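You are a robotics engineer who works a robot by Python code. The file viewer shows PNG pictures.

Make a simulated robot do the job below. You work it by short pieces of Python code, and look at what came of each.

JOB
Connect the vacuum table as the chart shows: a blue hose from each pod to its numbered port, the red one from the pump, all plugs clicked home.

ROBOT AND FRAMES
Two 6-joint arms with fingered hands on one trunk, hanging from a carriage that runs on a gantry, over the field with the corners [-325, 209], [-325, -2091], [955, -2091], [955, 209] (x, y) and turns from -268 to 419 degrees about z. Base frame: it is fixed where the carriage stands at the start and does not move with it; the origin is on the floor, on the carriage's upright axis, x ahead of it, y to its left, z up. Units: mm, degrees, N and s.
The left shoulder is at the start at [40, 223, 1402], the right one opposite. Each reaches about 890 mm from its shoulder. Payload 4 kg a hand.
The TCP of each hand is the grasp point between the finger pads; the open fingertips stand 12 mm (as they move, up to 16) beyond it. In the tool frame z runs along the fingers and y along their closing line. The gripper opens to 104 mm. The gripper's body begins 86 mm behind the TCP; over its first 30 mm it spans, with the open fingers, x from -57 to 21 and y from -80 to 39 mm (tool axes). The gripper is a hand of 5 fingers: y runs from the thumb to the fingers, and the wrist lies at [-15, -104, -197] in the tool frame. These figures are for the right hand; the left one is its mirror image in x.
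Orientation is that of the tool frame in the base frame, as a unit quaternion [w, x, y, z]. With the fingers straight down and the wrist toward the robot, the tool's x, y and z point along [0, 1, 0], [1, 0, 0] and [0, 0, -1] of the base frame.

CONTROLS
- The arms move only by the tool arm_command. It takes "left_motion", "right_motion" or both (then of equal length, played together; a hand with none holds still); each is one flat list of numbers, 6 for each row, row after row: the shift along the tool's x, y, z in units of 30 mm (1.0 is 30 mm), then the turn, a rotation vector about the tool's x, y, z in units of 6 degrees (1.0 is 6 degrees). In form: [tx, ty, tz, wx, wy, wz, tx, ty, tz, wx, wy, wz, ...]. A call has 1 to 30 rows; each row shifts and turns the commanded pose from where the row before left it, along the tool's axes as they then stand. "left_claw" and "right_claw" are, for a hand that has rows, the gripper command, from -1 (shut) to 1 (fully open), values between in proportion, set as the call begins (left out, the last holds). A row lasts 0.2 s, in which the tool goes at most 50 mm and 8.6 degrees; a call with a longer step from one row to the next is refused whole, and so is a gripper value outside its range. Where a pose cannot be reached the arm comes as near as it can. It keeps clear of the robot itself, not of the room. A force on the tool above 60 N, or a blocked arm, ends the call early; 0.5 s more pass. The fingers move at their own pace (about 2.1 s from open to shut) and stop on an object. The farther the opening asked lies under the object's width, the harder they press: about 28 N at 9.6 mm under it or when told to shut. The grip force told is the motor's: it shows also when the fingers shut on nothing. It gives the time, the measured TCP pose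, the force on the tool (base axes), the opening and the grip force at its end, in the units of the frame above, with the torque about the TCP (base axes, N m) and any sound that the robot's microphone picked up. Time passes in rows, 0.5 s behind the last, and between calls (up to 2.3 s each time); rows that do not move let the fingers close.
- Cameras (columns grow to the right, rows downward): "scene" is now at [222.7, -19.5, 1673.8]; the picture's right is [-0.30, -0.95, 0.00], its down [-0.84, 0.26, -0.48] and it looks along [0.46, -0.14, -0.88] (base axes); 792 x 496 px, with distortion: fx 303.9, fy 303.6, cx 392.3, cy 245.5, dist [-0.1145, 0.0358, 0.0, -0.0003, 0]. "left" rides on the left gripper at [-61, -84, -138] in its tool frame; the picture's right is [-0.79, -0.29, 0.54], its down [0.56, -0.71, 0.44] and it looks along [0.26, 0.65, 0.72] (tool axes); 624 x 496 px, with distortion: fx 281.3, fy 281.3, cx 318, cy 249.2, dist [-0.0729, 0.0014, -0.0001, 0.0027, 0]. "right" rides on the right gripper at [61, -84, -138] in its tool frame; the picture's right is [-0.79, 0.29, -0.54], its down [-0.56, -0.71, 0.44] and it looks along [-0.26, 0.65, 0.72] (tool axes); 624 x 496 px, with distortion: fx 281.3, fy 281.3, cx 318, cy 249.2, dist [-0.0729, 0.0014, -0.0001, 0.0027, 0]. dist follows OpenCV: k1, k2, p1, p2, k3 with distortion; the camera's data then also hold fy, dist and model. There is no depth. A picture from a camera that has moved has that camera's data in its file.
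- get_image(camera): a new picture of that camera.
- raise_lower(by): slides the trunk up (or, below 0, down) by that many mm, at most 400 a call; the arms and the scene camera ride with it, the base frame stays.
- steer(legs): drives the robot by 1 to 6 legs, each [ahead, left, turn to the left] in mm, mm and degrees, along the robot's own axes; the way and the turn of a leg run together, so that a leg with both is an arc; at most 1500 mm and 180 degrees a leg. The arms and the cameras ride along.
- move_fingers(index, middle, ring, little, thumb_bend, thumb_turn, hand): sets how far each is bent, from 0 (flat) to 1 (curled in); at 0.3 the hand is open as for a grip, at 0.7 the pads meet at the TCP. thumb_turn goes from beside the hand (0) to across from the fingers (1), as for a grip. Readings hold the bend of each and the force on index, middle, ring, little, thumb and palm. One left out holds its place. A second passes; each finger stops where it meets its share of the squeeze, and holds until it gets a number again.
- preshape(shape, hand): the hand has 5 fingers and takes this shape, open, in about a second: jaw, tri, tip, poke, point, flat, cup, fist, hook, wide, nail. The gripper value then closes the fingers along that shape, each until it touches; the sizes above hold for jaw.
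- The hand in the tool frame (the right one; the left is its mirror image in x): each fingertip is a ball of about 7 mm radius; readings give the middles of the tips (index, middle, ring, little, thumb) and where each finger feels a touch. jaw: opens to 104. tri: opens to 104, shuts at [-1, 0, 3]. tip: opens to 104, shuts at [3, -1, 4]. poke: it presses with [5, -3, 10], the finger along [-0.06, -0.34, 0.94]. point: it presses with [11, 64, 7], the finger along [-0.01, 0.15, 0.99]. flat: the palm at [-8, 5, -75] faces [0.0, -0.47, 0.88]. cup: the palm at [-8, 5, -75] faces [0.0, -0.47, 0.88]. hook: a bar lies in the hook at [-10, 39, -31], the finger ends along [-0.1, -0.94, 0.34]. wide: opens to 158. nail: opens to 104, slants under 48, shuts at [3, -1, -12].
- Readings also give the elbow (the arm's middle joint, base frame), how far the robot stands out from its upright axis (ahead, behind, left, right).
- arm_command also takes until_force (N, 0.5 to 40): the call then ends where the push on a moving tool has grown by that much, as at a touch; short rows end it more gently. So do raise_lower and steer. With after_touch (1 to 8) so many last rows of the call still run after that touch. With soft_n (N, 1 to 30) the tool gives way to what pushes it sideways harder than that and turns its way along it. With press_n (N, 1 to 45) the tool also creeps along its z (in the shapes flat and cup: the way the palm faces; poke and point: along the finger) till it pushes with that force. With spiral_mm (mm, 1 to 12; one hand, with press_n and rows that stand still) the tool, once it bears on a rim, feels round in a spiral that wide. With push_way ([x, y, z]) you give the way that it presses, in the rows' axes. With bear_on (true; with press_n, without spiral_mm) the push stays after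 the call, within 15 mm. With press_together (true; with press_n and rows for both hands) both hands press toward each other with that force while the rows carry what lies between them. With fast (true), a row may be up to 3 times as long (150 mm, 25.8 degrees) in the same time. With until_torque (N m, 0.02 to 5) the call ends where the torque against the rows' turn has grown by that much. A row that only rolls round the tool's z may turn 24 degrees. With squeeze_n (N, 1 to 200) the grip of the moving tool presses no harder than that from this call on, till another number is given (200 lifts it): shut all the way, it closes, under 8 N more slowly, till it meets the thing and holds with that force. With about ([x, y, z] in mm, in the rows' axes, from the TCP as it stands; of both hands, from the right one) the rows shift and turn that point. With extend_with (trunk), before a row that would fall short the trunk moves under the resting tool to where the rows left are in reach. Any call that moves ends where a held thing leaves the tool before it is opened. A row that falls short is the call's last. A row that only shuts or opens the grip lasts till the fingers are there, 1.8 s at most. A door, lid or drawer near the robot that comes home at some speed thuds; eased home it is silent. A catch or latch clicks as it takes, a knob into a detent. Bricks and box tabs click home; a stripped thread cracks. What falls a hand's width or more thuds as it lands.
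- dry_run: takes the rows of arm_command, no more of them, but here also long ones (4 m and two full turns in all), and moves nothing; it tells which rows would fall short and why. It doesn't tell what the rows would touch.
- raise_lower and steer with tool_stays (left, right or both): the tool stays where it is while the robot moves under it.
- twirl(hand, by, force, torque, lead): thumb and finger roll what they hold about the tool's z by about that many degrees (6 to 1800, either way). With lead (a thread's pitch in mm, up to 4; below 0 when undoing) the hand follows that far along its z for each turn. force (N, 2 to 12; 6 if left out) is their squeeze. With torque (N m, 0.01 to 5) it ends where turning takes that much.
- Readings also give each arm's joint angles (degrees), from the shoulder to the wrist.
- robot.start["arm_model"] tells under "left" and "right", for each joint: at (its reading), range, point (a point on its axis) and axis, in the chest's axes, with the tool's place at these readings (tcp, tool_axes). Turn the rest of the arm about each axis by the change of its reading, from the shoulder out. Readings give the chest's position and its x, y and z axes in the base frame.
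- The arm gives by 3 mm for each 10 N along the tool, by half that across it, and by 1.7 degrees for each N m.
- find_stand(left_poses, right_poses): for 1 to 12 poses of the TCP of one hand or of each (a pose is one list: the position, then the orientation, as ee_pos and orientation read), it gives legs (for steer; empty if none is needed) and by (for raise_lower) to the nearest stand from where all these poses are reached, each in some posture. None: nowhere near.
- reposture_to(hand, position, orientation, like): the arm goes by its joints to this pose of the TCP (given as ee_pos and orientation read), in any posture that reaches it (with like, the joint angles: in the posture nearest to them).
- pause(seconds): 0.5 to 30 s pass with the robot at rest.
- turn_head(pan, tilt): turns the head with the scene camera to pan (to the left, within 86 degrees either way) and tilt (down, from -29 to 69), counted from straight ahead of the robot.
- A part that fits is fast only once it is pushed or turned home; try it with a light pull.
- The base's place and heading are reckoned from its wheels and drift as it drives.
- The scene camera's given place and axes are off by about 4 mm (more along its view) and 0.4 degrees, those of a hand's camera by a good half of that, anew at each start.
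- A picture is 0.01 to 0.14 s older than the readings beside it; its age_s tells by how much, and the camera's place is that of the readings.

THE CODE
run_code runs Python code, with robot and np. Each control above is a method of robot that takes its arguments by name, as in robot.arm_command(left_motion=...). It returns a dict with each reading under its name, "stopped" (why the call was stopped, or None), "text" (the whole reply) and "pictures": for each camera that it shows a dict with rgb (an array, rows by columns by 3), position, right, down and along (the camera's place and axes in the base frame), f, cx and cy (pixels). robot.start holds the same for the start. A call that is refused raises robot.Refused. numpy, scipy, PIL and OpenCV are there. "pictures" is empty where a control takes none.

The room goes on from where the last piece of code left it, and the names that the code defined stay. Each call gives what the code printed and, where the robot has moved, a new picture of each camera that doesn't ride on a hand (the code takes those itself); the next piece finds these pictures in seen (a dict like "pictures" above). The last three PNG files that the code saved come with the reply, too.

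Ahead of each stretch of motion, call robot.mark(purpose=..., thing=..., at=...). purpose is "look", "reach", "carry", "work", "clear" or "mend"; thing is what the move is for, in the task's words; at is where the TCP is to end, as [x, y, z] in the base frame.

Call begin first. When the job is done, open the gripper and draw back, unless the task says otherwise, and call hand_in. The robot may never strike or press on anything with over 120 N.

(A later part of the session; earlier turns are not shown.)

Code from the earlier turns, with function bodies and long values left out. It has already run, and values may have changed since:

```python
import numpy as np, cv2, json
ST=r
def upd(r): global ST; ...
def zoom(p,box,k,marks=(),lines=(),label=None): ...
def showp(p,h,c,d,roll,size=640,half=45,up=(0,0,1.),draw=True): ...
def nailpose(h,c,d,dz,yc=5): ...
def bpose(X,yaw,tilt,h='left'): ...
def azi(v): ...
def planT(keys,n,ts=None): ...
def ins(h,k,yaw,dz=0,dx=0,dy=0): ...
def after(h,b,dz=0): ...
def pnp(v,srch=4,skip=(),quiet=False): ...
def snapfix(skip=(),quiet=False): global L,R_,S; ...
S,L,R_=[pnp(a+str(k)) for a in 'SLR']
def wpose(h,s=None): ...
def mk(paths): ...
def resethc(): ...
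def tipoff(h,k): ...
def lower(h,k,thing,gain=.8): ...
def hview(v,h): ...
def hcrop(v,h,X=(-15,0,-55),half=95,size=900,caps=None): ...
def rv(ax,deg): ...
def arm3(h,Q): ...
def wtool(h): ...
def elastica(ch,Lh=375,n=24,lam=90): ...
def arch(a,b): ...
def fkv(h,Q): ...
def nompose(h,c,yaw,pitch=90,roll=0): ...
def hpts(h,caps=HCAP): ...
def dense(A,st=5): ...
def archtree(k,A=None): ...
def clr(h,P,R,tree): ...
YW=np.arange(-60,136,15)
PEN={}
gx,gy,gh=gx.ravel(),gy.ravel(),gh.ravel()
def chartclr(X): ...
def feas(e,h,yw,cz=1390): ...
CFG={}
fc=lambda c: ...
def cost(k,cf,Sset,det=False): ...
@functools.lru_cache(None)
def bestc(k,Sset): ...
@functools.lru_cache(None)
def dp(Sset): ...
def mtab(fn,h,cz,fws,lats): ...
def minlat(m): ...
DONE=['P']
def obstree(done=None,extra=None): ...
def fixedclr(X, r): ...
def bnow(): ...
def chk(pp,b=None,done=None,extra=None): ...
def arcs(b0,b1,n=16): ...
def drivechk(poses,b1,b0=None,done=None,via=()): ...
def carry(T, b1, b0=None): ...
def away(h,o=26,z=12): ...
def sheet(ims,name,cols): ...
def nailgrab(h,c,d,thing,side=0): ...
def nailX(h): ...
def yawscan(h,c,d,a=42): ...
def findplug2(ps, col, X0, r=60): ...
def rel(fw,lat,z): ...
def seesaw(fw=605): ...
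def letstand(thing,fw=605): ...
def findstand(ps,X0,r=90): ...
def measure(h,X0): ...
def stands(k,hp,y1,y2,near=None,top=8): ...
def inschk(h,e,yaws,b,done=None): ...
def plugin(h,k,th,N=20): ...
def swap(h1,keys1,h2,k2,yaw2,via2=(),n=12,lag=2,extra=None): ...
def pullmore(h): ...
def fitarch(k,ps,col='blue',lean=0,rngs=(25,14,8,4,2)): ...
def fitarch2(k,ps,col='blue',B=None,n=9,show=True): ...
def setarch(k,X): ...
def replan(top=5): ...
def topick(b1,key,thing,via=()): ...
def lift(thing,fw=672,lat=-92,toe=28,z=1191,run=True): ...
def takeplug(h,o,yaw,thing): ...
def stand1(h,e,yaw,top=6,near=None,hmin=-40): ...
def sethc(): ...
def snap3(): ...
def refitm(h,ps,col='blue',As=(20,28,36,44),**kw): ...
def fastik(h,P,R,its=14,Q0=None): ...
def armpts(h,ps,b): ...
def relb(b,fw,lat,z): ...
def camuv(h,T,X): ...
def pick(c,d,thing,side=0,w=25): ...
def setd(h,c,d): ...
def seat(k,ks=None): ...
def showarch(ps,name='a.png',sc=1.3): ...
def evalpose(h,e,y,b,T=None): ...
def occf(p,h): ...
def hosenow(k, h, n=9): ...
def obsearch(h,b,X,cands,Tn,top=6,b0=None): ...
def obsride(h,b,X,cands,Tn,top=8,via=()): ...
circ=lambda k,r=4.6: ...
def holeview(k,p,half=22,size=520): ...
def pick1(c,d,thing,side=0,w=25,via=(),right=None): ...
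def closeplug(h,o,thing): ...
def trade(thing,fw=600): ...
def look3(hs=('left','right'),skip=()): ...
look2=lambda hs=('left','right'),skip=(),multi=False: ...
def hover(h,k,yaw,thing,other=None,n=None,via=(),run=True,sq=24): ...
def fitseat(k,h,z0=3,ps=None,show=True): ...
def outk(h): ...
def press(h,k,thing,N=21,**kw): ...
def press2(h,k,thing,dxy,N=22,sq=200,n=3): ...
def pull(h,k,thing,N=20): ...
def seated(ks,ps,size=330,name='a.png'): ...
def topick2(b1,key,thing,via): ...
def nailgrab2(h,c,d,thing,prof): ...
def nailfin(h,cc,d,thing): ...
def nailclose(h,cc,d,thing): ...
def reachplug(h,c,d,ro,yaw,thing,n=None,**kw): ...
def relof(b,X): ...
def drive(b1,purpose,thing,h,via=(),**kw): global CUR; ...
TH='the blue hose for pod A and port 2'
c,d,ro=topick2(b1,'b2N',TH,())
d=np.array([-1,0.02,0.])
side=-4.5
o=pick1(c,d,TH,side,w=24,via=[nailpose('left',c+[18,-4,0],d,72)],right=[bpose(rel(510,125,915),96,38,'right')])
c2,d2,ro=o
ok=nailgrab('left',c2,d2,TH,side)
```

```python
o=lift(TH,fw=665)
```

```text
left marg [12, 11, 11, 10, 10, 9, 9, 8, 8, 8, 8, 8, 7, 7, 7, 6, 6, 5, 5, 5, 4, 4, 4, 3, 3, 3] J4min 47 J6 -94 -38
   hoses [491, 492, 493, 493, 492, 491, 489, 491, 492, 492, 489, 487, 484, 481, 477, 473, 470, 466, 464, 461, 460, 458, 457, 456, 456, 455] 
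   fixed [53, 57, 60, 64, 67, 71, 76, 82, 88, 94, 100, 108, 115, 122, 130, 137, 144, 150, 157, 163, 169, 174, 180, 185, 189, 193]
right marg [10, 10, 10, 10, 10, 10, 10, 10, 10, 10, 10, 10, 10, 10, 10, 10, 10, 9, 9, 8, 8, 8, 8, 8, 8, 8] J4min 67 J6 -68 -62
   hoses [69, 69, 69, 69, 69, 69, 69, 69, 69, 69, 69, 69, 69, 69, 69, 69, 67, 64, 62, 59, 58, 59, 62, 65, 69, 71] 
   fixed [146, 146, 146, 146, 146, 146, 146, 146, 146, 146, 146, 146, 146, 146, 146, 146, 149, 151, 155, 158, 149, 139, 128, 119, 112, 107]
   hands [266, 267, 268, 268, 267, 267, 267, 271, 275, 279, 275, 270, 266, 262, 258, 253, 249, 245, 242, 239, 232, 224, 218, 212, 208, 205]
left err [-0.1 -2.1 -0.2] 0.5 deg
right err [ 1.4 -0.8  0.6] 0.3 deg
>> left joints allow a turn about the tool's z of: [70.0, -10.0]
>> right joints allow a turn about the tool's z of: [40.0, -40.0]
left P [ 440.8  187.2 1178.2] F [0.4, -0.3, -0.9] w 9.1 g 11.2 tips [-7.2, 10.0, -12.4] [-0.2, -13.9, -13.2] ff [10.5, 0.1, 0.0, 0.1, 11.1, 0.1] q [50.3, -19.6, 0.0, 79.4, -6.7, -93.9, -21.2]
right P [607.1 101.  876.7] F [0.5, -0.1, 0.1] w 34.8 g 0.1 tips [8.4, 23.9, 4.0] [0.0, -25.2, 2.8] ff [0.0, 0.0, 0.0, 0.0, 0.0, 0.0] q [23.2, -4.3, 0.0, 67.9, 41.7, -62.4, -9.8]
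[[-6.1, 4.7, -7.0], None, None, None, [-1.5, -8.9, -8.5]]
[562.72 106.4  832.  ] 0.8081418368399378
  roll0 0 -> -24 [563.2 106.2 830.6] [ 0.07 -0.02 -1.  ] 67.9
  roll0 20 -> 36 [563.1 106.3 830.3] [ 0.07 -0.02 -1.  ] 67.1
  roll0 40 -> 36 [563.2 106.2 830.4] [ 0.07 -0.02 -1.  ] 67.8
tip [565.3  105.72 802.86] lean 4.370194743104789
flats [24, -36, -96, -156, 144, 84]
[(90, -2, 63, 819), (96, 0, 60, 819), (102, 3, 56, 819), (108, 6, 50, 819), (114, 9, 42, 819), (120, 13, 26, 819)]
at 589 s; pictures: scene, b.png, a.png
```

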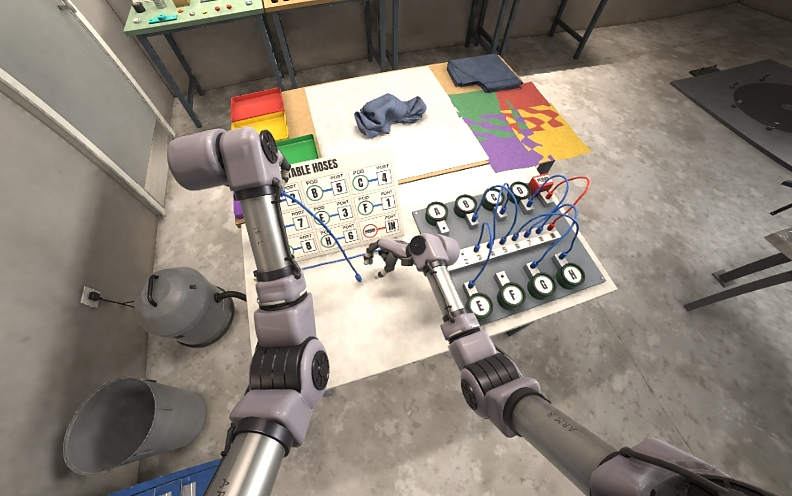

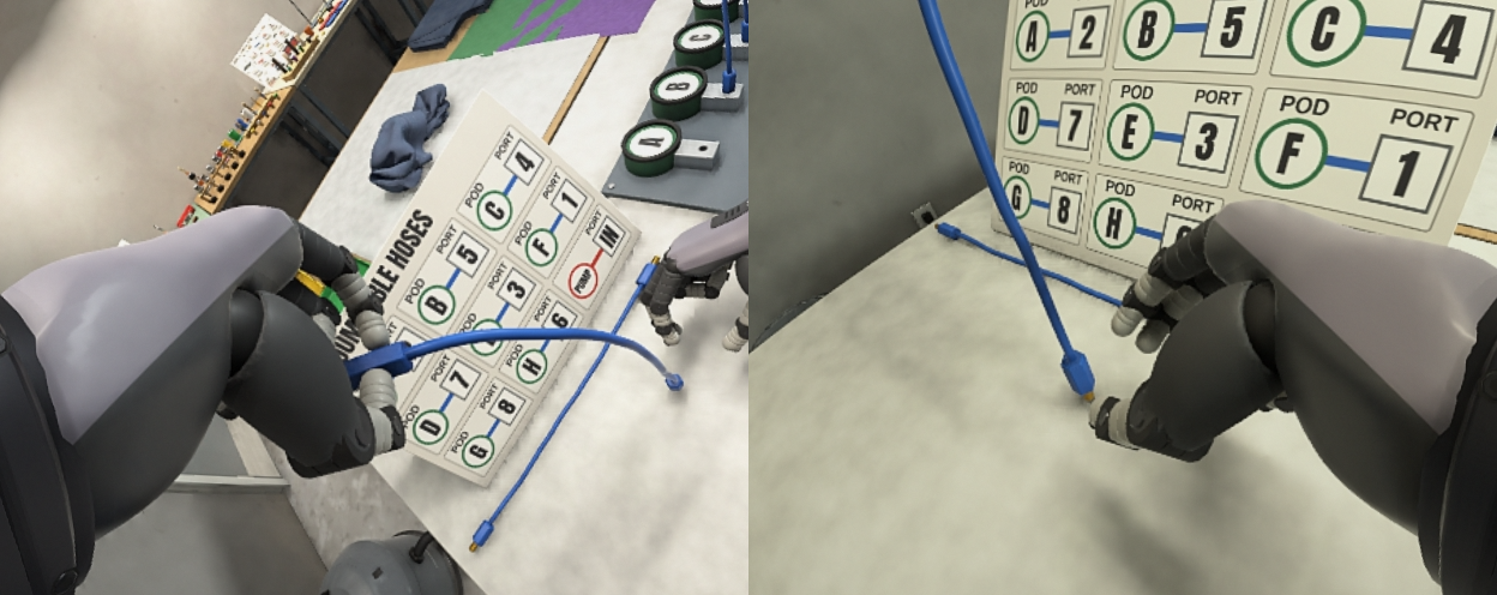

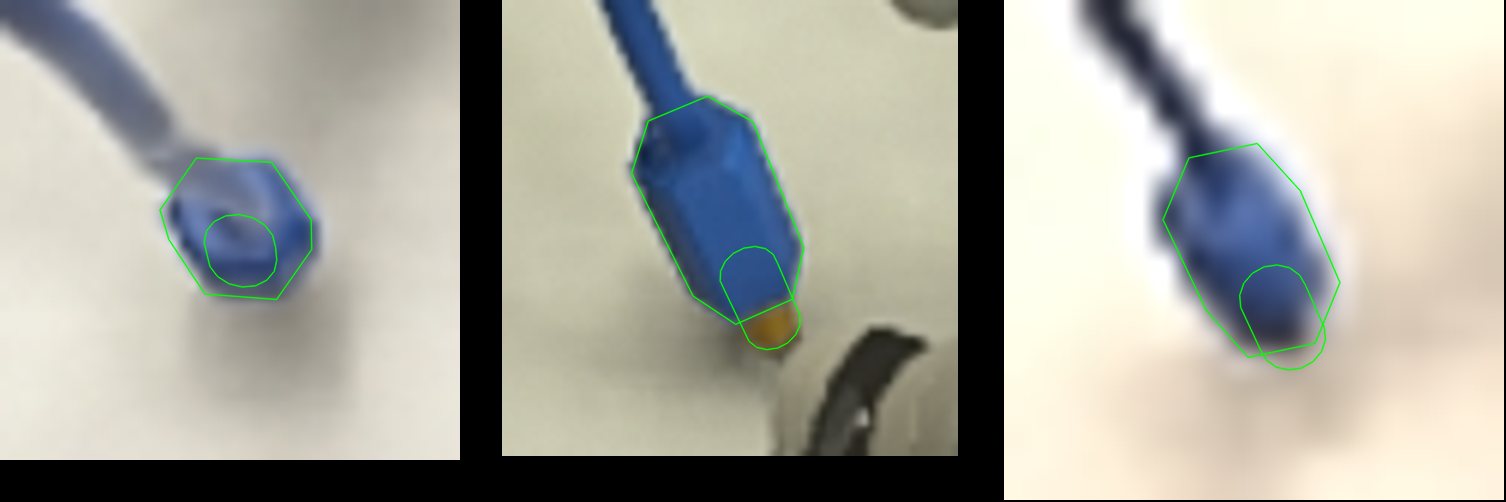

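```python
print(takeplug('right',o,108,TH))
```

```text
right marg [9, 9, 9, 9, 8, 7, 6] J4min 50 J6 -61 -55
   hoses [73, 79, 89, 101, 109, 116, 121] 
   fixed [102, 93, 85, 80, 79, 80, 82]
right err [-0.1  0.1  0.3] 0.3 deg
>> right joints allow a turn about the tool's z of: [20.0, -20.0]
right P [563.5 107.7 837.6] F [-0.2, 0.7, -0.6] w 31.8 g 0.1 tips [8.0, 23.0, 3.9] [0.4, -22.7, 2.8] ff [0.0, 0.0, 0.1, 0.0, 0.1, 0.0] q [30.0, -9.1, 0.0, 50.6, 36.6, -55.6, -16.7]
c [563.31 106.87 831.2 ] d [ 0.09 -0.01 -1.  ] roll -24 n [27, 22] sd [0.9 0.8 1.3 0.5 0.6 1.4] rms 0.45 [ 0.2 -0.6  0.8  0. ]
c [563.14 107.28 831.22] d [ 0.09 -0.01 -1.  ] roll -24 n [27] sd [0.6 0.5 1.1 0.5 0.6 1.5] rms 0.31 
in tool [-2.4 -0.1  5.3] [-0.65 -0.    0.76] [[8.0, 23.0, 3.9], [-10.3, 22.4, 4.5], [-25.8, -6.3, -54.4], [-41.8, -10.9, -62.2], [0.4, -22.7, 2.8]]
right err [-0.4  1.1  0.4] 0.2 deg
>> right joints allow a turn about the tool's z of: [20.0, -20.0]
right P [563.7 109.4 837.9] F [-0.4, 0.6, -0.7] w 9.0 g 11.8 tips [5.9, 11.4, 3.9] [-1.3, -14.1, 2.8] ff [7.2, 3.3, 0.0, 0.0, 9.1, 0.0] q [30.2, -9.0, 0.0, 50.6, 36.6, -55.7, -16.6]
[[5.9, 11.4, 3.9], [-9.4, 5.8, 1.9], [-26.9, -6.4, -64.0], [-42.8, -7.7, -69.7], [-1.3, -14.1, 2.8]] [[4.9, 6.5, 3.1], [-5.9, 3.5, 9.4], None, None, [1.4, -9.3, 3.9]]
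right in hand [-1.8  1.   4.8] [-0.65 -0.    0.76] [-0.76  0.1  -0.64]
c [561.61 102.49 830.61] d [-0.04 -0.1  -0.99] roll 12 n [36, 20] sd [0.4 0.3 0.6 0.6 0.4 1.4] rms 0.60 [-0.   0.2 -0.3  0.3]
right in hand [ 0.2 -3.1  7.1] [-0.53 -0.04  0.85] [-0.84 -0.12 -0.53]
True
at 594 s; pictures: scene, a.png, b.png
```

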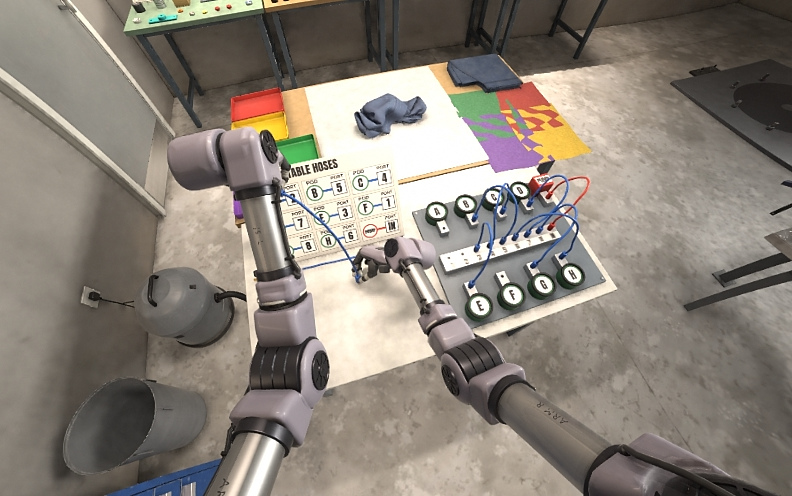

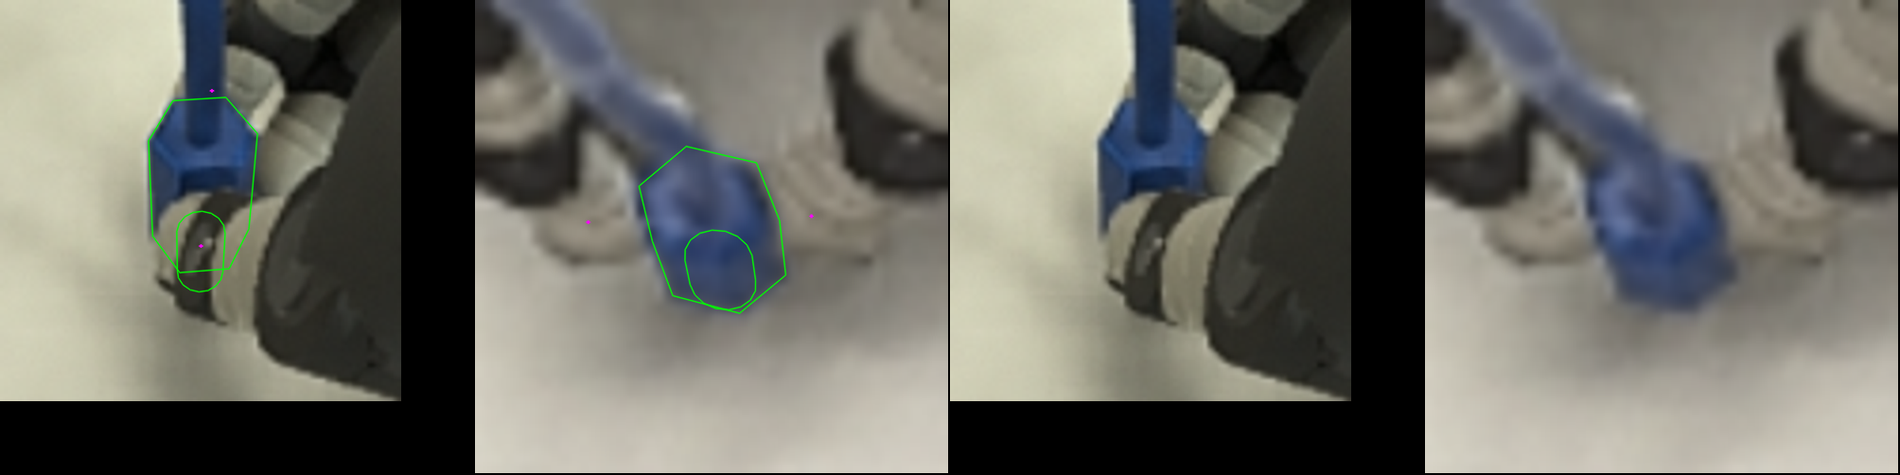

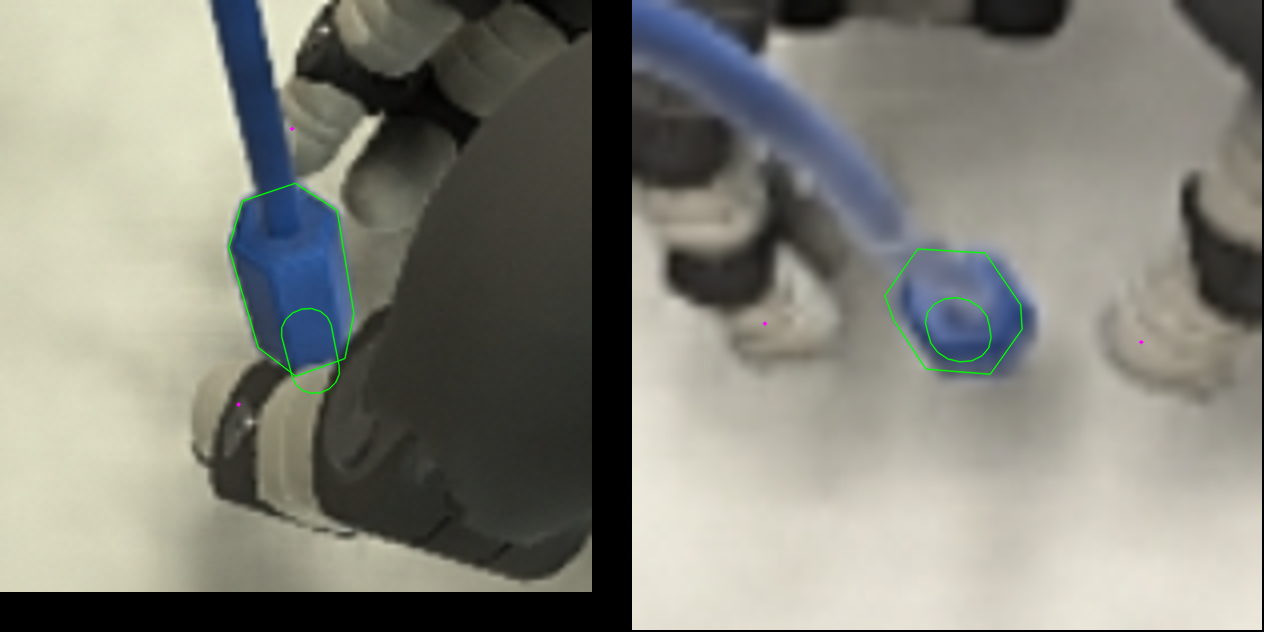

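```python
upd(robot.get_image(camera='right')) if False else None
o=trade(TH,fw=606)
```

```text
left marg [3, 4, 4, 5, 6, 6, 6, 6, 6, 5, 5, 5, 6, 5, 5, 4, 4, 3, 3, 3, 2, 2] J4min 54 J6 -95 -46
   hoses [455, 459, 463, 467, 472, 476, 478, 480, 482, 485, 484, 479, 475, 466, 454, 441, 427, 412, 397, 384, 373, 364] 
   fixed [194, 193, 192, 190, 187, 184, 180, 175, 166, 155, 144, 134, 124, 114, 105, 97, 91, 85, 81, 77, 75, 73]
right marg [5, 5, 4, 3, 3, 2, 1, 1, 2, 3, 4, 3, 3, 3, 2, 2, 1, 1, 1, 1, 1, 1] J4min 54 J6 -89 -56
   hoses [120, 119, 119, 119, 120, 123, 127, 132, 136, 145, 159, 172, 186, 203, 219, 232, 244, 255, 264, 271, 276, 279] 
   fixed [85, 89, 93, 98, 104, 110, 117, 123, 127, 131, 136, 141, 146, 151, 157, 162, 166, 170, 173, 176, 179, 180]
   hands [173, 175, 178, 183, 187, 187, 188, 189, 195, 201, 203, 202, 206, 203, 197, 191, 186, 180, 174, 167, 161, 157]
left err [ 0.6 -2.5  0.6] 0.5 deg
right err [-0.2  0.7 -1.6] 0.5 deg
>> left joints allow a turn about the tool's z of: [30.0, -10.0]
>> right joints allow a turn about the tool's z of: [0.0, -90.0]
left P [507.  115.8 826.5] F [-0.4, -0.6, -0.2] w 8.6 g 11.5 tips [-6.8, 8.8, -11.7] [-1.7, -13.7, -11.6] ff [11.7, 0.0, 0.0, 0.0, 11.5, 0.0] q [26.2, -11.5, 0.0, 54.0, 27.3, -46.9, -9.4]
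right P [ 651.2  174.6 1129.7] F [0.3, -1.2, 0.0] w 8.9 g 11.7 tips [5.9, 11.4, 3.9] [0.5, -12.8, 2.2] ff [8.2, 2.5, 0.0, 0.0, 9.9, 0.0] q [42.5, -18.4, 0.0, 84.2, -7.8, -89.0, -17.6]
grip?
at 599 s; pictures: scene, b.png
```

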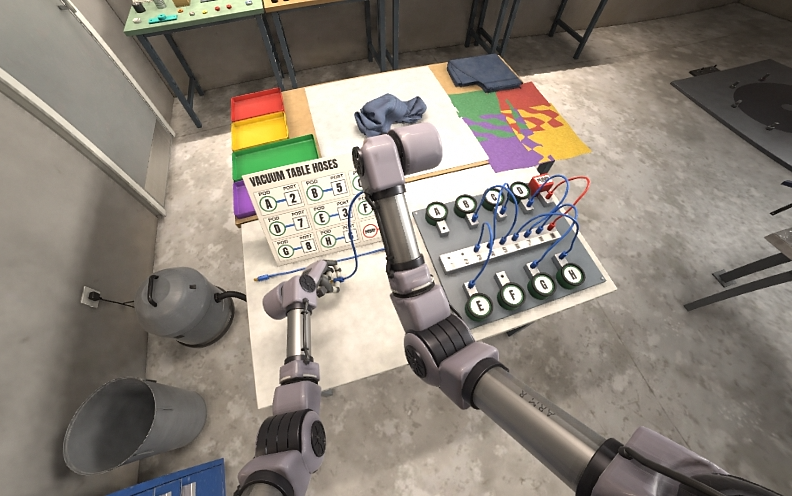

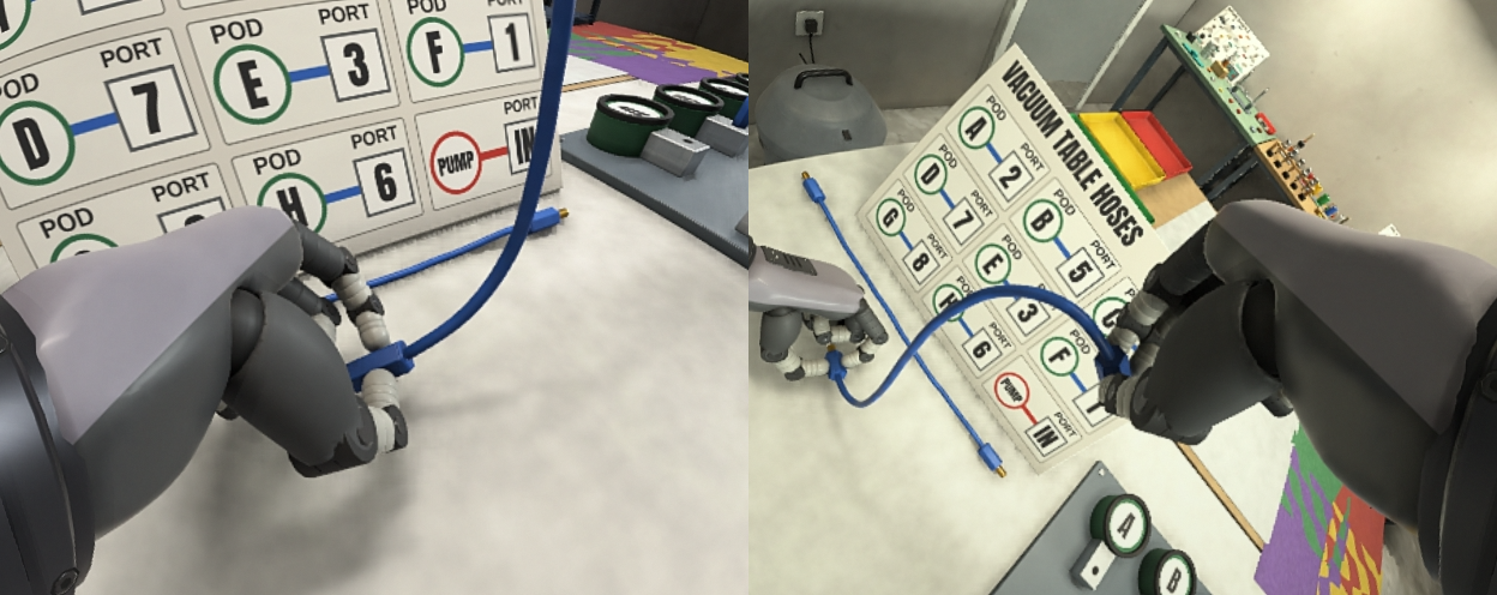

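```python
letstand(TH,606);print(ST['right_fingertips'],ST['right_touch'],ST['right_grasp_force']);o=measure('left',rel(606,-15,828))
```

```text
left err [-1.2  1.1 -1.9] 0.4 deg
>> left joints allow a turn about the tool's z of: [30.0, -30.0]
left P [482.6 116.7 858.2] F [-0.7, 0.4, -0.6] w 40.9 g 0.1 tips [-7.9, 26.7, -11.9] [-0.6, -28.8, -12.7] ff [0.1, 0.1, 0.1, 0.0, 0.1, 0.0] q [25.4, -7.1, 0.0, 61.3, 37.5, -56.0, -10.2]
[[5.9, 11.4, 3.9], [-10.3, 6.4, 3.7], [-26.4, -3.7, -66.1], [-42.6, -6.8, -70.9], [0.5, -12.8, 2.2]] [[4.5, 6.6, 2.4], [-5.7, 4.1, 10.7], None, None, [0.4, -7.5, 2.8]] 12.0
[513.72 114.4  832.  ] 0.8895854835796068
  roll0 0 -> -18 [513.2 113.3 829.5] [-0.01 -0.07 -1.  ] 76.0
  roll0 20 -> 42 [513.3 113.3 829.4] [-0.01 -0.07 -1.  ] 76.0
  roll0 40 -> 41 [513.3 113.3 829.4] [-0.01 -0.07 -1.  ] 76.2
tip [512.95 111.4  801.71] lean 4.059084948313101
flats [-41, -101, -161, 139, 79, 19]
[(72, 9, 39, 817), (78, 6, 48, 817), (84, 3, 54, 817), (90, 0, 58, 817), (96, -2, 61, 817)]
at 604 s; pictures: scene, b.png, a.png
```

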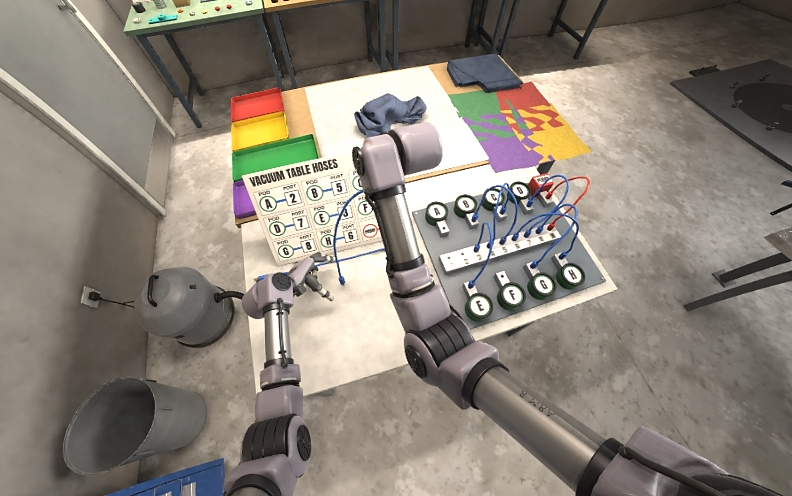

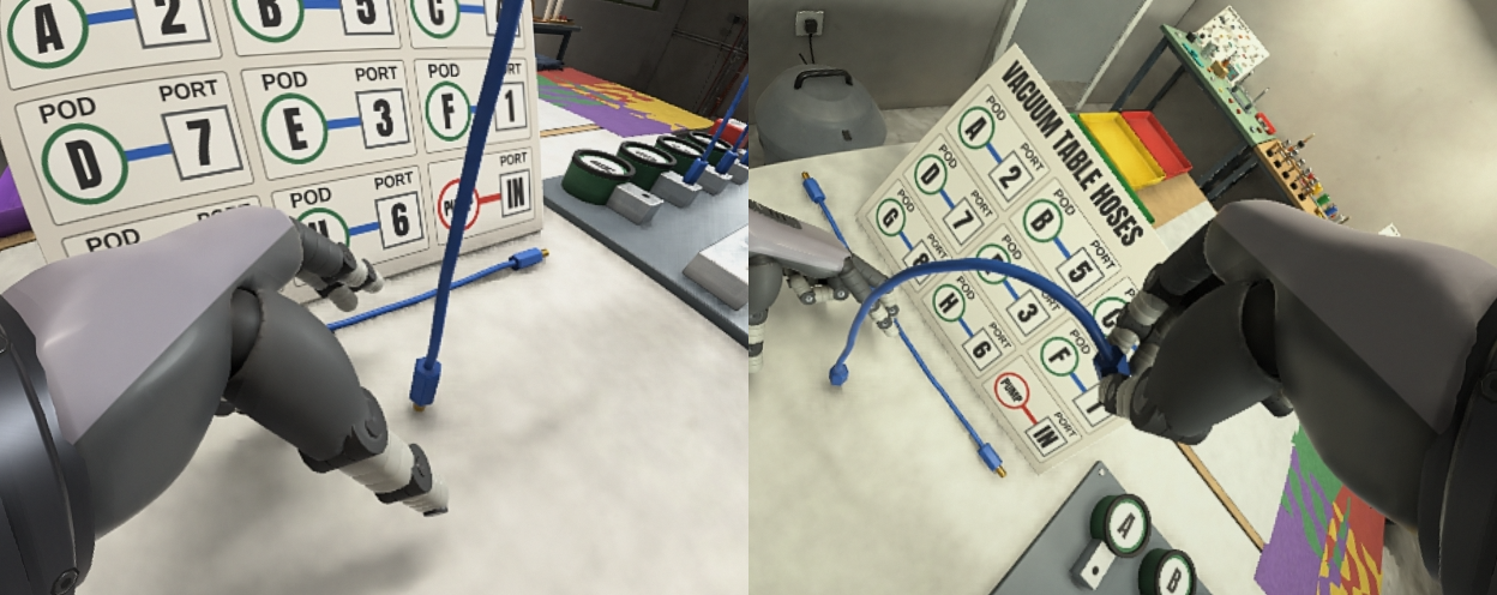

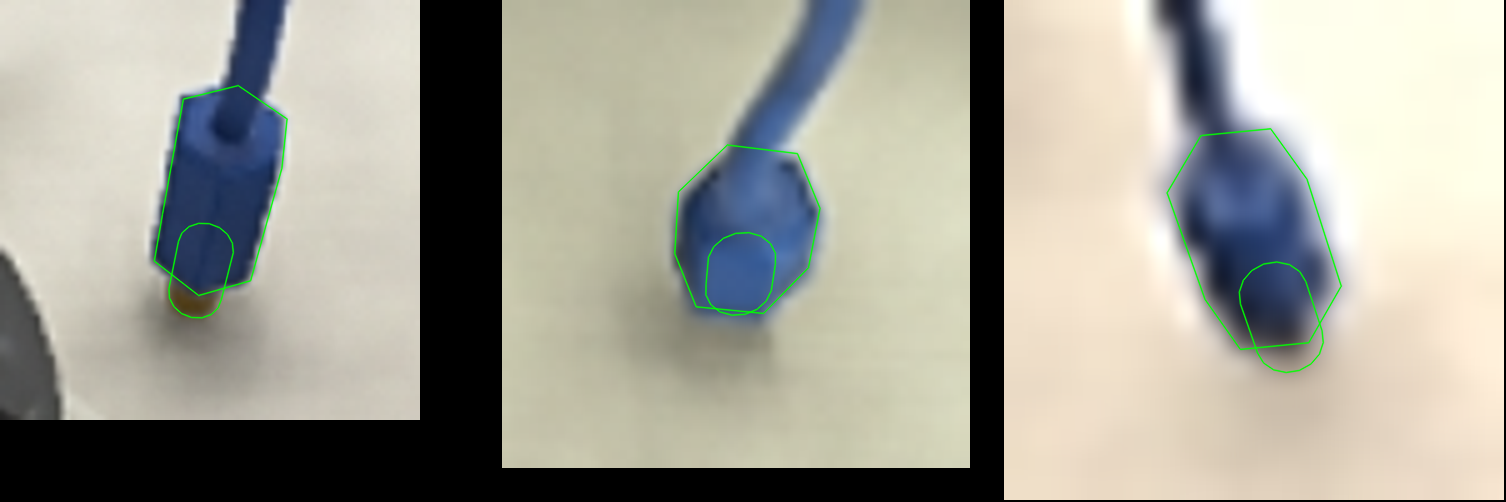

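```python
print(takeplug('left',o,80,TH))
```

```text
left marg [7, 7, 8, 8, 7, 6, 5] J4min 51 J6 -55 -51
   hoses [383, 382, 381, 377, 370, 362, 357] 
   fixed [84, 79, 75, 73, 73, 74, 75]
left err [-3.2 -1.5  0.6] 0.4 deg
>> left joints allow a turn about the tool's z of: [20.0, -20.0]
left P [509.1 113.5 836.6] F [-0.4, -0.2, 0.2] w 32.1 g 0.0 tips [-7.3, 23.0, 3.5] [-0.1, -24.0, 3.0] ff [0.0, 0.0, 0.1, 0.0, 0.0, 0.0] q [28.7, -9.1, 0.0, 51.6, 36.7, -52.2, -8.6]
c [512.3  112.93 829.93] d [-0.01 -0.07 -1.  ] roll 42 n [28, 24] sd [0.8 0.8 1.2 0.5 0.5 1.2] rms 0.43 [-0.8  0.2  0.5  0.9]
c [511.67 112.89 830.22] d [-0.01 -0.07 -1.  ] roll 42 n [27] sd [0.4 0.5 1.  0.6 0.5 1.3] rms 0.28 
in tool [3.  0.1 5.3] [0.64 0.   0.77] [[-7.3, 23.0, 3.5], [9.9, 22.6, 3.5], [25.9, -8.0, -55.2], [41.6, -10.3, -61.0], [-0.1, -24.0, 3.0]]
left err [ 2.4  1.5 -0.1] 0.0 deg
>> left joints allow a turn about the tool's z of: [20.0, -20.0]
left P [512.6 115.5 836.3] F [0.2, -0.8, 0.1] w 8.7 g 16.6 tips [-6.2, 10.3, 4.1] [-0.3, -13.6, 3.2] ff [6.7, 8.5, 0.0, 0.0, 15.0, 0.0] q [29.0, -9.1, 0.0, 51.2, 36.8, -52.1, -8.7]
[[-6.2, 10.3, 4.1], [10.1, 9.1, 3.7], [26.5, -6.4, -65.4], [42.0, -8.3, -68.9], [-0.3, -13.6, 3.2]] [[-4.7, 6.0, 1.2], [7.5, 5.2, 5.2], None, None, [-1.0, -9.4, 2.9]]
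left in hand [ 1.8 -1.4  4.3] [0.64 0.   0.77] [-0.66 -0.52  0.55]
c [512.47 113.34 827.82] d [ 0.06 -0.08 -0.99] roll -3 n [31, 22] sd [0.4 0.4 0.7 0.8 0.6 1.2] rms 0.77 [-0.2 -0.  -0.1  0.5]
left in hand [ 2.8 -0.6  6.6] [ 0.58 -0.    0.81] [-0.71 -0.48  0.51]
True
at 609 s; pictures: scene, a.png, b.png
```

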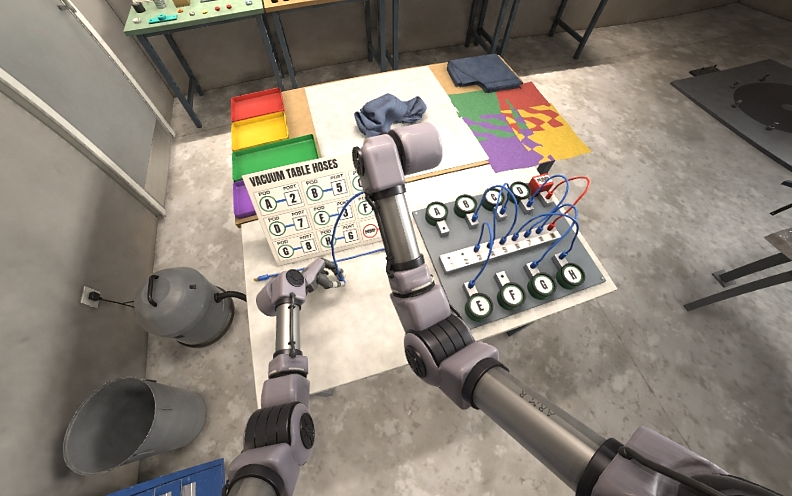

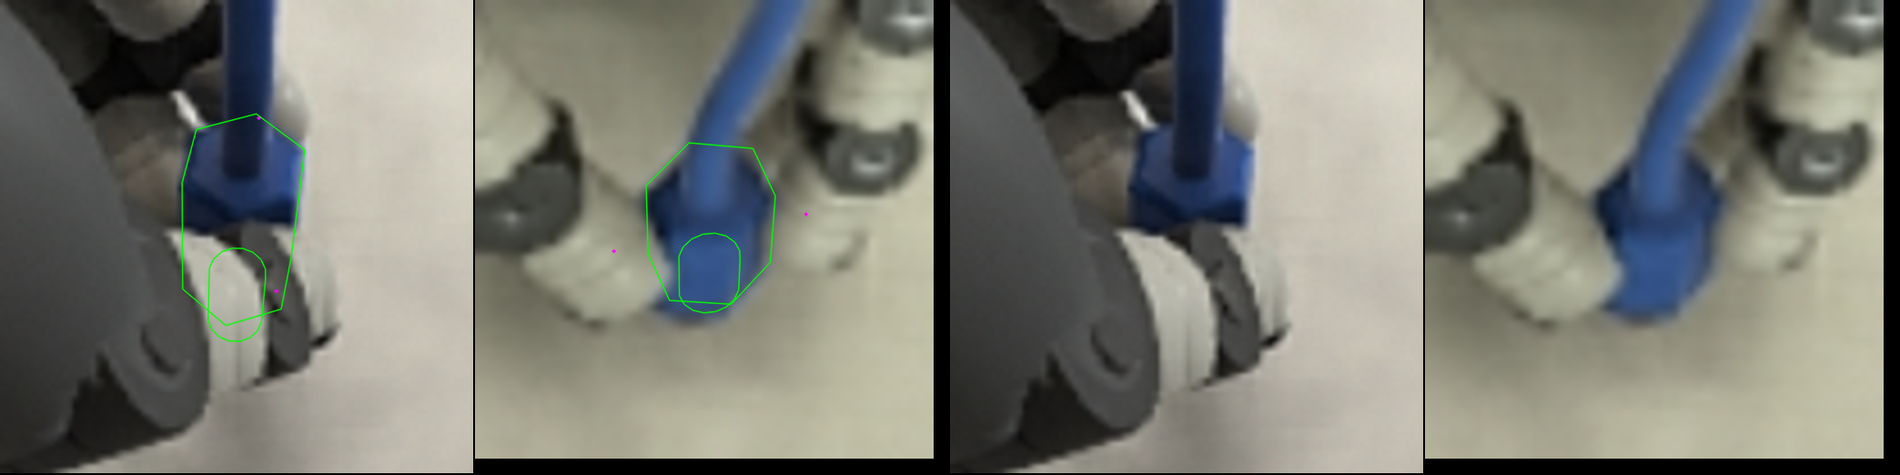

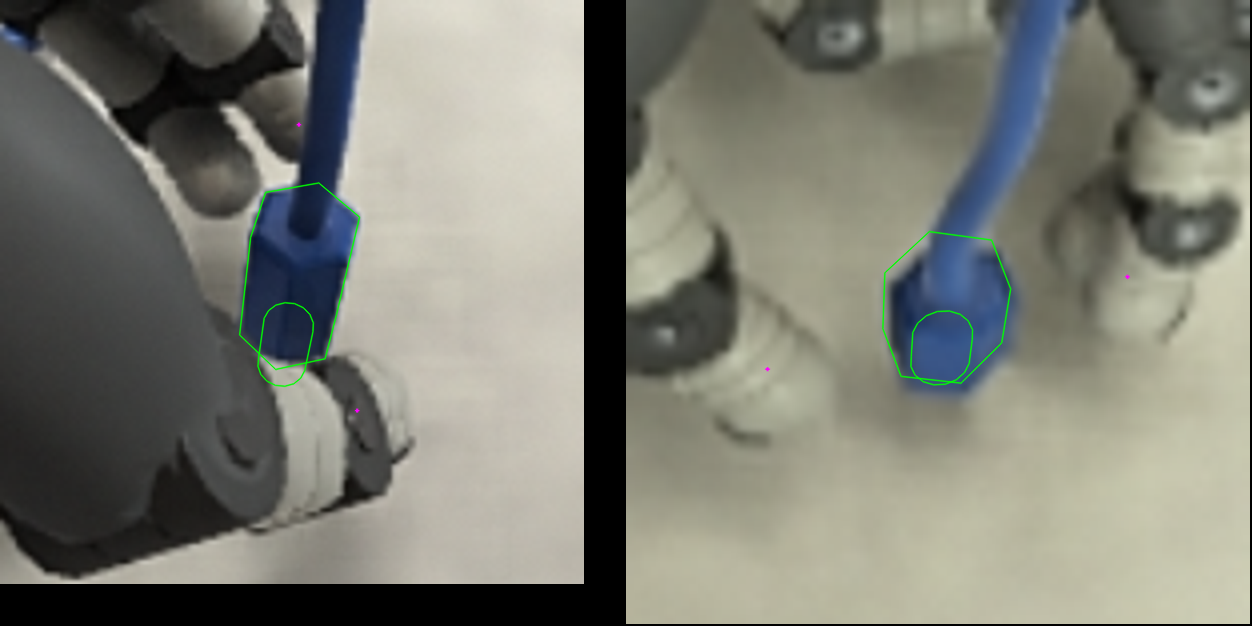

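```python
print(YW)
print(np.unique(gx),np.unique(gy),np.unique(gh))
for e in('A','2'):
    for h in('left','right'):
        print(e,h,[(int(y),int(min(PEN[e,h,y][j] for j in DONE)),int((feas(e,h,y)>2).sum())) for y in YW if (feas(e,h,y)>2).sum()>0])
```

```text
[-60 -45 -30 -15   0  15  30  45  60  75  90 105 120 135]
[300 315 330 345 360 375 390 405 420 435 450 465 480 495 510 525 540 555 570 585 600 615 630 645 660 675 690 705 720 735 750 765 780 795 810 825 840 855 870
 885 900 915 930 945] [-760 -745 -730 -715 -700 -685 -670 -655 -640 -625 -610 -595 -580 -565 -550 -535 -520 -505 -490 -475 -460 -445 -430 -415 -400 -385 -370 -355 -340 -325 -310
 -295 -280 -265 -250 -235 -220 -205 -190 -175 -160 -145 -130 -115 -100  -85  -70  -55  -40  -25  -10    5   20   35   50   65   80   95  110  125  140  155
  170  185] [-40 -35 -30 -25 -20 -15 -10  -5   0   5  10  15  20  25  30  35  40  45  50  55  60  65  70  75  80  85  90  95 100 105 110 115 120 125]
A left [(-60, 8, 1000), (-45, 31, 2227), (-30, 44, 3798), (-15, 52, 5347), (0, 62, 6891), (15, 69, 8380), (30, 72, 9081), (45, 77, 9136), (60, 79, 8884), (75, 81, 7494), (90, 59, 5663), (105, 32, 3584), (120, 7, 1664), (135, -18, 373)]
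A right [(-30, 57, 105), (-15, 43, 703), (0, 27, 2041), (15, 4, 4005), (30, -17, 6329), (45, -41, 8939), (60, -27, 10409), (75, -31, 10968), (90, -30, 10985), (105, -49, 10107), (120, -27, 8503), (135, -45, 6453)]
2 left [(-60, -18, 2288), (-45, -17, 3743), (-30, -9, 5376), (-15, 0, 7024), (0, 7, 8502), (15, 11, 9460), (30, 15, 9761), (45, 18, 9757), (60, 20, 8727), (75, 22, 7253), (90, 13, 5393), (105, -5, 3313), (120, -3, 1445), (135, -20, 291)]
2 right [(-45, 18, 73), (-30, -1, 561), (-15, -12, 1554), (0, -14, 3162), (15, -16, 5413), (30, -24, 7950), (45, -8, 10652), (60, -10, 12040), (75, -15, 12245), (90, -16, 11705), (105, -16, 10335), (120, -37, 8439), (135, -35, 6293)]
at 609 s; pictures: none, as the robot has not moved
```

```python
cz=bnow()[3];T=obstree()
for yw in(-45,-40,-35):
    m=feas('2','right',yw).astype(float);i=np.argsort(-m)[:6]
    print(yw,[((int(gx[j]),int(gy[j]),int(gh[j])),round(m[j],1)) for j in i])
    j=i[0];print('   ',np.round(evalpose('right','2',yw,(gx[j],gy[j],gh[j],cz),T),0))
for cf in sorted(CFG['A'],key=lambda cf:cost('A',cf,frozenset(DONE)))[:40]: print(cost('A',cf,frozenset(DONE),True))
```

```text
-45 [((300, 185, 30), np.float64(16.5)), ((315, 185, 30), np.float64(15.4)), ((330, 185, 30), np.float64(14.2)), ((300, 170, 30), np.float64(14.2)), ((315, 170, 30), np.float64(13.0)), ((345, 185, 30), np.float64(13.0))]
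    [ 17.  92.  17. 143.]
-40 [((300, 185, 35), np.float64(23.3)), ((315, 185, 35), np.float64(22.3)), ((330, 185, 35), np.float64(21.2)), ((300, 170, 35), np.float64(21.1)), ((345, 185, 35), np.float64(20.1)), ((315, 170, 35), np.float64(20.1))]
    [ 24.  95.  12. 160.]
-35 [((300, 185, 40), np.float64(30.6)), ((315, 185, 40), np.float64(29.5)), ((330, 185, 40), np.float64(28.4)), ((300, 170, 40), np.float64(28.2)), ((345, 185, 40), np.float64(27.1)), ((315, 170, 40), np.float64(27.1))]
    [ 31.  97.   6. 180.]
(2.6, 'left', 45, -45, False, -10, 'clr', 77, 18, 'own', 12, 13, False)
(2.6, 'left', 60, -45, False, -3, 'clr', 79, 18, 'own', 11, 13, False)
(2.6, 'left', 75, -45, False, 4, 'clr', 82, 18, 'own', 10, 13, False)
(2.6, 'left', 90, -45, False, 11, 'clr', 59, 18, 'own', 10, 13, False)
(2.8, 'left', -45, -45, False, -55, 'clr', 32, 18, 'own', 14, 13, False)
(3.1, 'left', 105, -45, False, 19, 'clr', 32, 18, 'own', 3, 13, False)
(3.2, 'left', 30, -45, False, -18, 'clr', 73, 18, 'own', 14, 13, True)
(3.2, 'left', 15, -45, False, -25, 'clr', 69, 18, 'own', 16, 13, True)
(3.2, 'left', 0, -45, False, -33, 'clr', 63, 18, 'own', 17, 13, True)
(3.2, 'left', -15, -45, False, -40, 'clr', 53, 18, 'own', 15, 13, True)
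(3.3, 'left', -30, -45, False, -48, 'clr', 45, 18, 'own', 15, 13, True)
(4.3, 'right', -15, 75, False, -160, 'clr', 43, 23, 'own', 10, 22, False)
(4.3, 'right', -30, 75, False, -168, 'clr', 58, 23, 'own', 21, 22, False)
(4.6, 'right', -15, 60, False, -168, 'clr', 43, 20, 'own', 10, 23, False)
(4.7, 'right', -30, 60, False, -175, 'clr', 58, 20, 'own', 21, 23, False)
(4.9, 'right', -30, 45, False, 176, 'clr', 58, 18, 'own', 21, 22, False)
(5.1, 'right', -15, 45, False, -175, 'clr', 43, 18, 'own', 10, 22, False)
(5.4, 'right', -15, 90, False, -153, 'clr', 43, 13, 'own', 10, 20, False)
(5.4, 'right', -30, 90, False, -160, 'clr', 58, 13, 'own', 21, 20, False)
(5.5, 'left', -60, -45, False, -63, 'clr', 9, 18, 'own', 15, 13, False)
(6.0, 'right', -30, 30, False, 169, 'clr', 58, 16, 'own', 21, 0, False)
(6.3, 'right', -15, 30, False, 176, 'clr', 43, 16, 'own', 10, 0, False)
(7.0, 'right', 0, 75, False, -153, 'clr', 27, 23, 'own', -15, 22, False)
(7.4, 'right', 0, 60, False, -160, 'clr', 27, 20, 'own', -15, 23, False)
(7.8, 'right', 0, 45, False, -168, 'clr', 27, 18, 'own', -15, 22, False)
(8.1, 'right', 0, 90, False, -145, 'clr', 27, 13, 'own', -15, 20, False)
(9.1, 'right', -30, 15, False, 161, 'clr', 58, 12, 'own', 21, -16, False)
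(9.2, 'left', 45, -30, False, -3, 'clr', 77, -2, 'own', 12, 14, False)
(9.2, 'right', 0, 30, False, -175, 'clr', 27, 16, 'own', -15, 0, False)
(9.3, 'left', 60, -30, False, 4, 'clr', 79, -2, 'own', 11, 14, False)
(9.3, 'left', 75, -30, False, 11, 'clr', 82, -2, 'own', 10, 14, False)
(9.3, 'left', 90, -30, False, 19, 'clr', 59, -2, 'own', 10, 14, False)
(9.4, 'left', -45, -30, False, -48, 'clr', 32, -2, 'own', 14, 14, False)
(9.4, 'right', -30, 0, False, 154, 'clr', 58, 8, 'own', 21, -12, False)
(9.4, 'right', -15, 15, False, 169, 'clr', 43, 12, 'own', 10, -16, False)
(9.7, 'right', -15, 0, False, 161, 'clr', 43, 8, 'own', 10, -12, False)
(9.8, 'left', 15, -30, False, -18, 'clr', 69, -2, 'own', 16, 14, True)
(9.8, 'left', 30, -30, False, -10, 'clr', 73, -2, 'own', 14, 14, True)
(9.8, 'left', 0, -30, False, -25, 'clr', 63, -2, 'own', 17, 14, True)
(9.8, 'left', 105, -30, False, 26, 'clr', 32, -2, 'own', 3, 14, False)
at 609 s; pictures: none, as the robot has not moved
```

```python
m=feas('2','right',-45).astype(float);i=np.where(m>2)[0];i=i[np.argsort(gy[i]-gx[i]*.3)][:25]
for j in i: print((int(gx[j]),int(gy[j]),int(gh[j])),round(m[j],1),np.round(evalpose('right','2',-45,(gx[j],gy[j],gh[j],cz),T),0))
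for yw in(45,60): stand1('left','A',yw,near=(450,-200,45))
```

```text
(300, 80, 30) 2.0 [  2.  83.  17. 143.]
(315, 95, 30) 2.4 [  3.  87.  17. 143.]
(300, 95, 30) 3.8 [  4.  85.  17. 143.]
(330, 110, 30) 2.9 [  3.  90.  17. 143.]
(315, 110, 30) 4.3 [  5.  88.  17. 143.]
(360, 125, 30) 2.0 [  2.  95.  17. 143.]
(300, 110, 30) 5.7 [  6.  86.  17. 143.]
(345, 125, 30) 3.5 [  4.  93.  17. 143.]
(330, 125, 30) 5.0 [  5.  91.  17. 142.]
(375, 140, 30) 2.7 [  3.  97.  17. 143.]
(315, 125, 30) 6.4 [  7.  89.  17. 142.]
(360, 140, 30) 4.2 [  4.  96.  17. 143.]
(300, 125, 30) 7.7 [  8.  87.  17. 142.]
(300, 125, 25) 2.9 [  3.  84.  17. 140.]
(345, 140, 30) 5.7 [  6.  94.  17. 143.]
(390, 155, 30) 3.6 [  4. 100.  17. 143.]
(330, 140, 25) 2.4 [  2.  89.  17. 140.]
(330, 140, 30) 7.1 [  7.  92.  17. 142.]
(375, 155, 30) 5.1 [  5.  98.  17. 143.]
(420, 170, 30) 3.0 [  3. 103.  17. 144.]
(315, 140, 25) 3.7 [  4.  87.  17. 140.]
(315, 140, 30) 8.5 [  9.  91.  17. 142.]
(360, 155, 30) 6.6 [  7.  97.  17. 143.]
(405, 170, 30) 4.6 [  4. 102.  17. 144.]
(300, 140, 30) 9.8 [ 10.  89.  17. 142.]
left A 45 [((450, -205, 25), np.float64(8.0), np.float64(4.8)), ((435, -205, 25), np.float64(7.1), np.float64(4.0)), ((465, -205, 25), np.float64(8.9), np.float64(5.6)), ((465, -190, 25), np.float64(6.5), np.float64(3.2)), ((450, -235, 30), np.float64(7.2), np.float64(4.2)), ((450, -205, 20), np.float64(13.1), np.float64(9.9))]
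left A 60 [((450, -205, 15), np.float64(10.5), np.float64(7.3)), ((450, -220, 20), np.float64(7.8), np.float64(4.7)), ((435, -220, 20), np.float64(7.1), np.float64(4.1)), ((450, -190, 15), np.float64(7.9), np.float64(4.8)), ((465, -220, 20), np.float64(8.5), np.float64(5.3)), ((480, -205, 20), np.float64(6.8), np.float64(3.4))]
at 609 s; pictures: none, as the robot has not moved
```

```python
res=[]
for hd in(30,35,40,45,50):
  for x in(300,360,420):
    for y in(-160,-100,-40,20,80,140):
        b=(x,y,hd,cz);a=evalpose('right','2',-45,b,T)
        if a[0]>0: res.append((b[:3],np.round(a).astype(int).tolist(),[int(evalpose('left','A',yw,b,T)[0]) for yw in(45,75)]))
for r in res: print(r)
print(robot.start['arm_model']['right'] if False else '')
```

```text
((300, 80, 30), [2, 83, 17, 143], [-30, -30])
((300, 140, 30), [10, 89, 17, 142], [-32, -99])
((360, 140, 30), [4, 96, 17, 143], [-39, -36])
((300, 20, 35), [0, 80, 17, 147], [-27, -28])
((300, 80, 35), [7, 87, 17, 145], [-32, -99])
((300, 140, 35), [15, 92, 17, 146], [-34, -99])
((360, 80, 35), [0, 93, 17, 146], [-37, -35])
((360, 140, 35), [9, 98, 17, 147], [-41, -38])
((420, 140, 35), [2, 103, 17, 148], [-49, -50])
((300, 20, 40), [5, 84, 17, 149], [-29, -99])
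((300, 80, 40), [12, 90, 17, 149], [-33, -99])
((300, 140, 40), [20, 95, 17, 150], [-99, -99])
((360, 80, 40), [5, 96, 17, 149], [-39, -37])
((360, 140, 40), [14, 101, 17, 151], [-42, -39])
((420, 140, 40), [6, 105, 17, 153], [-51, -53])
((300, -40, 45), [4, 79, 17, 153], [-99, -99])
((300, 20, 45), [10, 87, 17, 152], [-99, -99])
((300, 80, 45), [17, 93, 17, 153], [-99, -99])
((300, 140, 45), [25, 97, 17, 156], [-99, -99])
((360, 20, 45), [2, 93, 17, 152], [-36, -35])
((360, 80, 45), [10, 99, 17, 153], [-41, -38])
((360, 140, 45), [18, 103, 17, 157], [-44, -99])
((420, 80, 45), [1, 102, 17, 155], [-47, -99])
((420, 140, 45), [10, 106, 17, 158], [-53, -56])
((300, -100, 50), [3, 74, 17, 157], [-99, -99])
((300, -40, 50), [8, 83, 17, 155], [-99, -99])
((300, 20, 50), [15, 91, 17, 155], [-99, -99])
((300, 80, 50), [22, 96, 17, 158], [-99, -99])
((300, 140, 50), [30, 99, 17, 163], [-99, -99])
((360, -40, 50), [1, 89, 17, 156], [-32, -33])
((360, 20, 50), [6, 96, 17, 156], [-38, -36])
((360, 80, 50), [14, 101, 17, 158], [-43, -39])
((360, 140, 50), [22, 104, 17, 164], [-45, -49])
((420, 80, 50), [4, 104, 17, 159], [-49, -99])
((420, 140, 50), [14, 107, 17, 165], [-54, -58])
at 609 s; pictures: none, as the robot has not moved
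```

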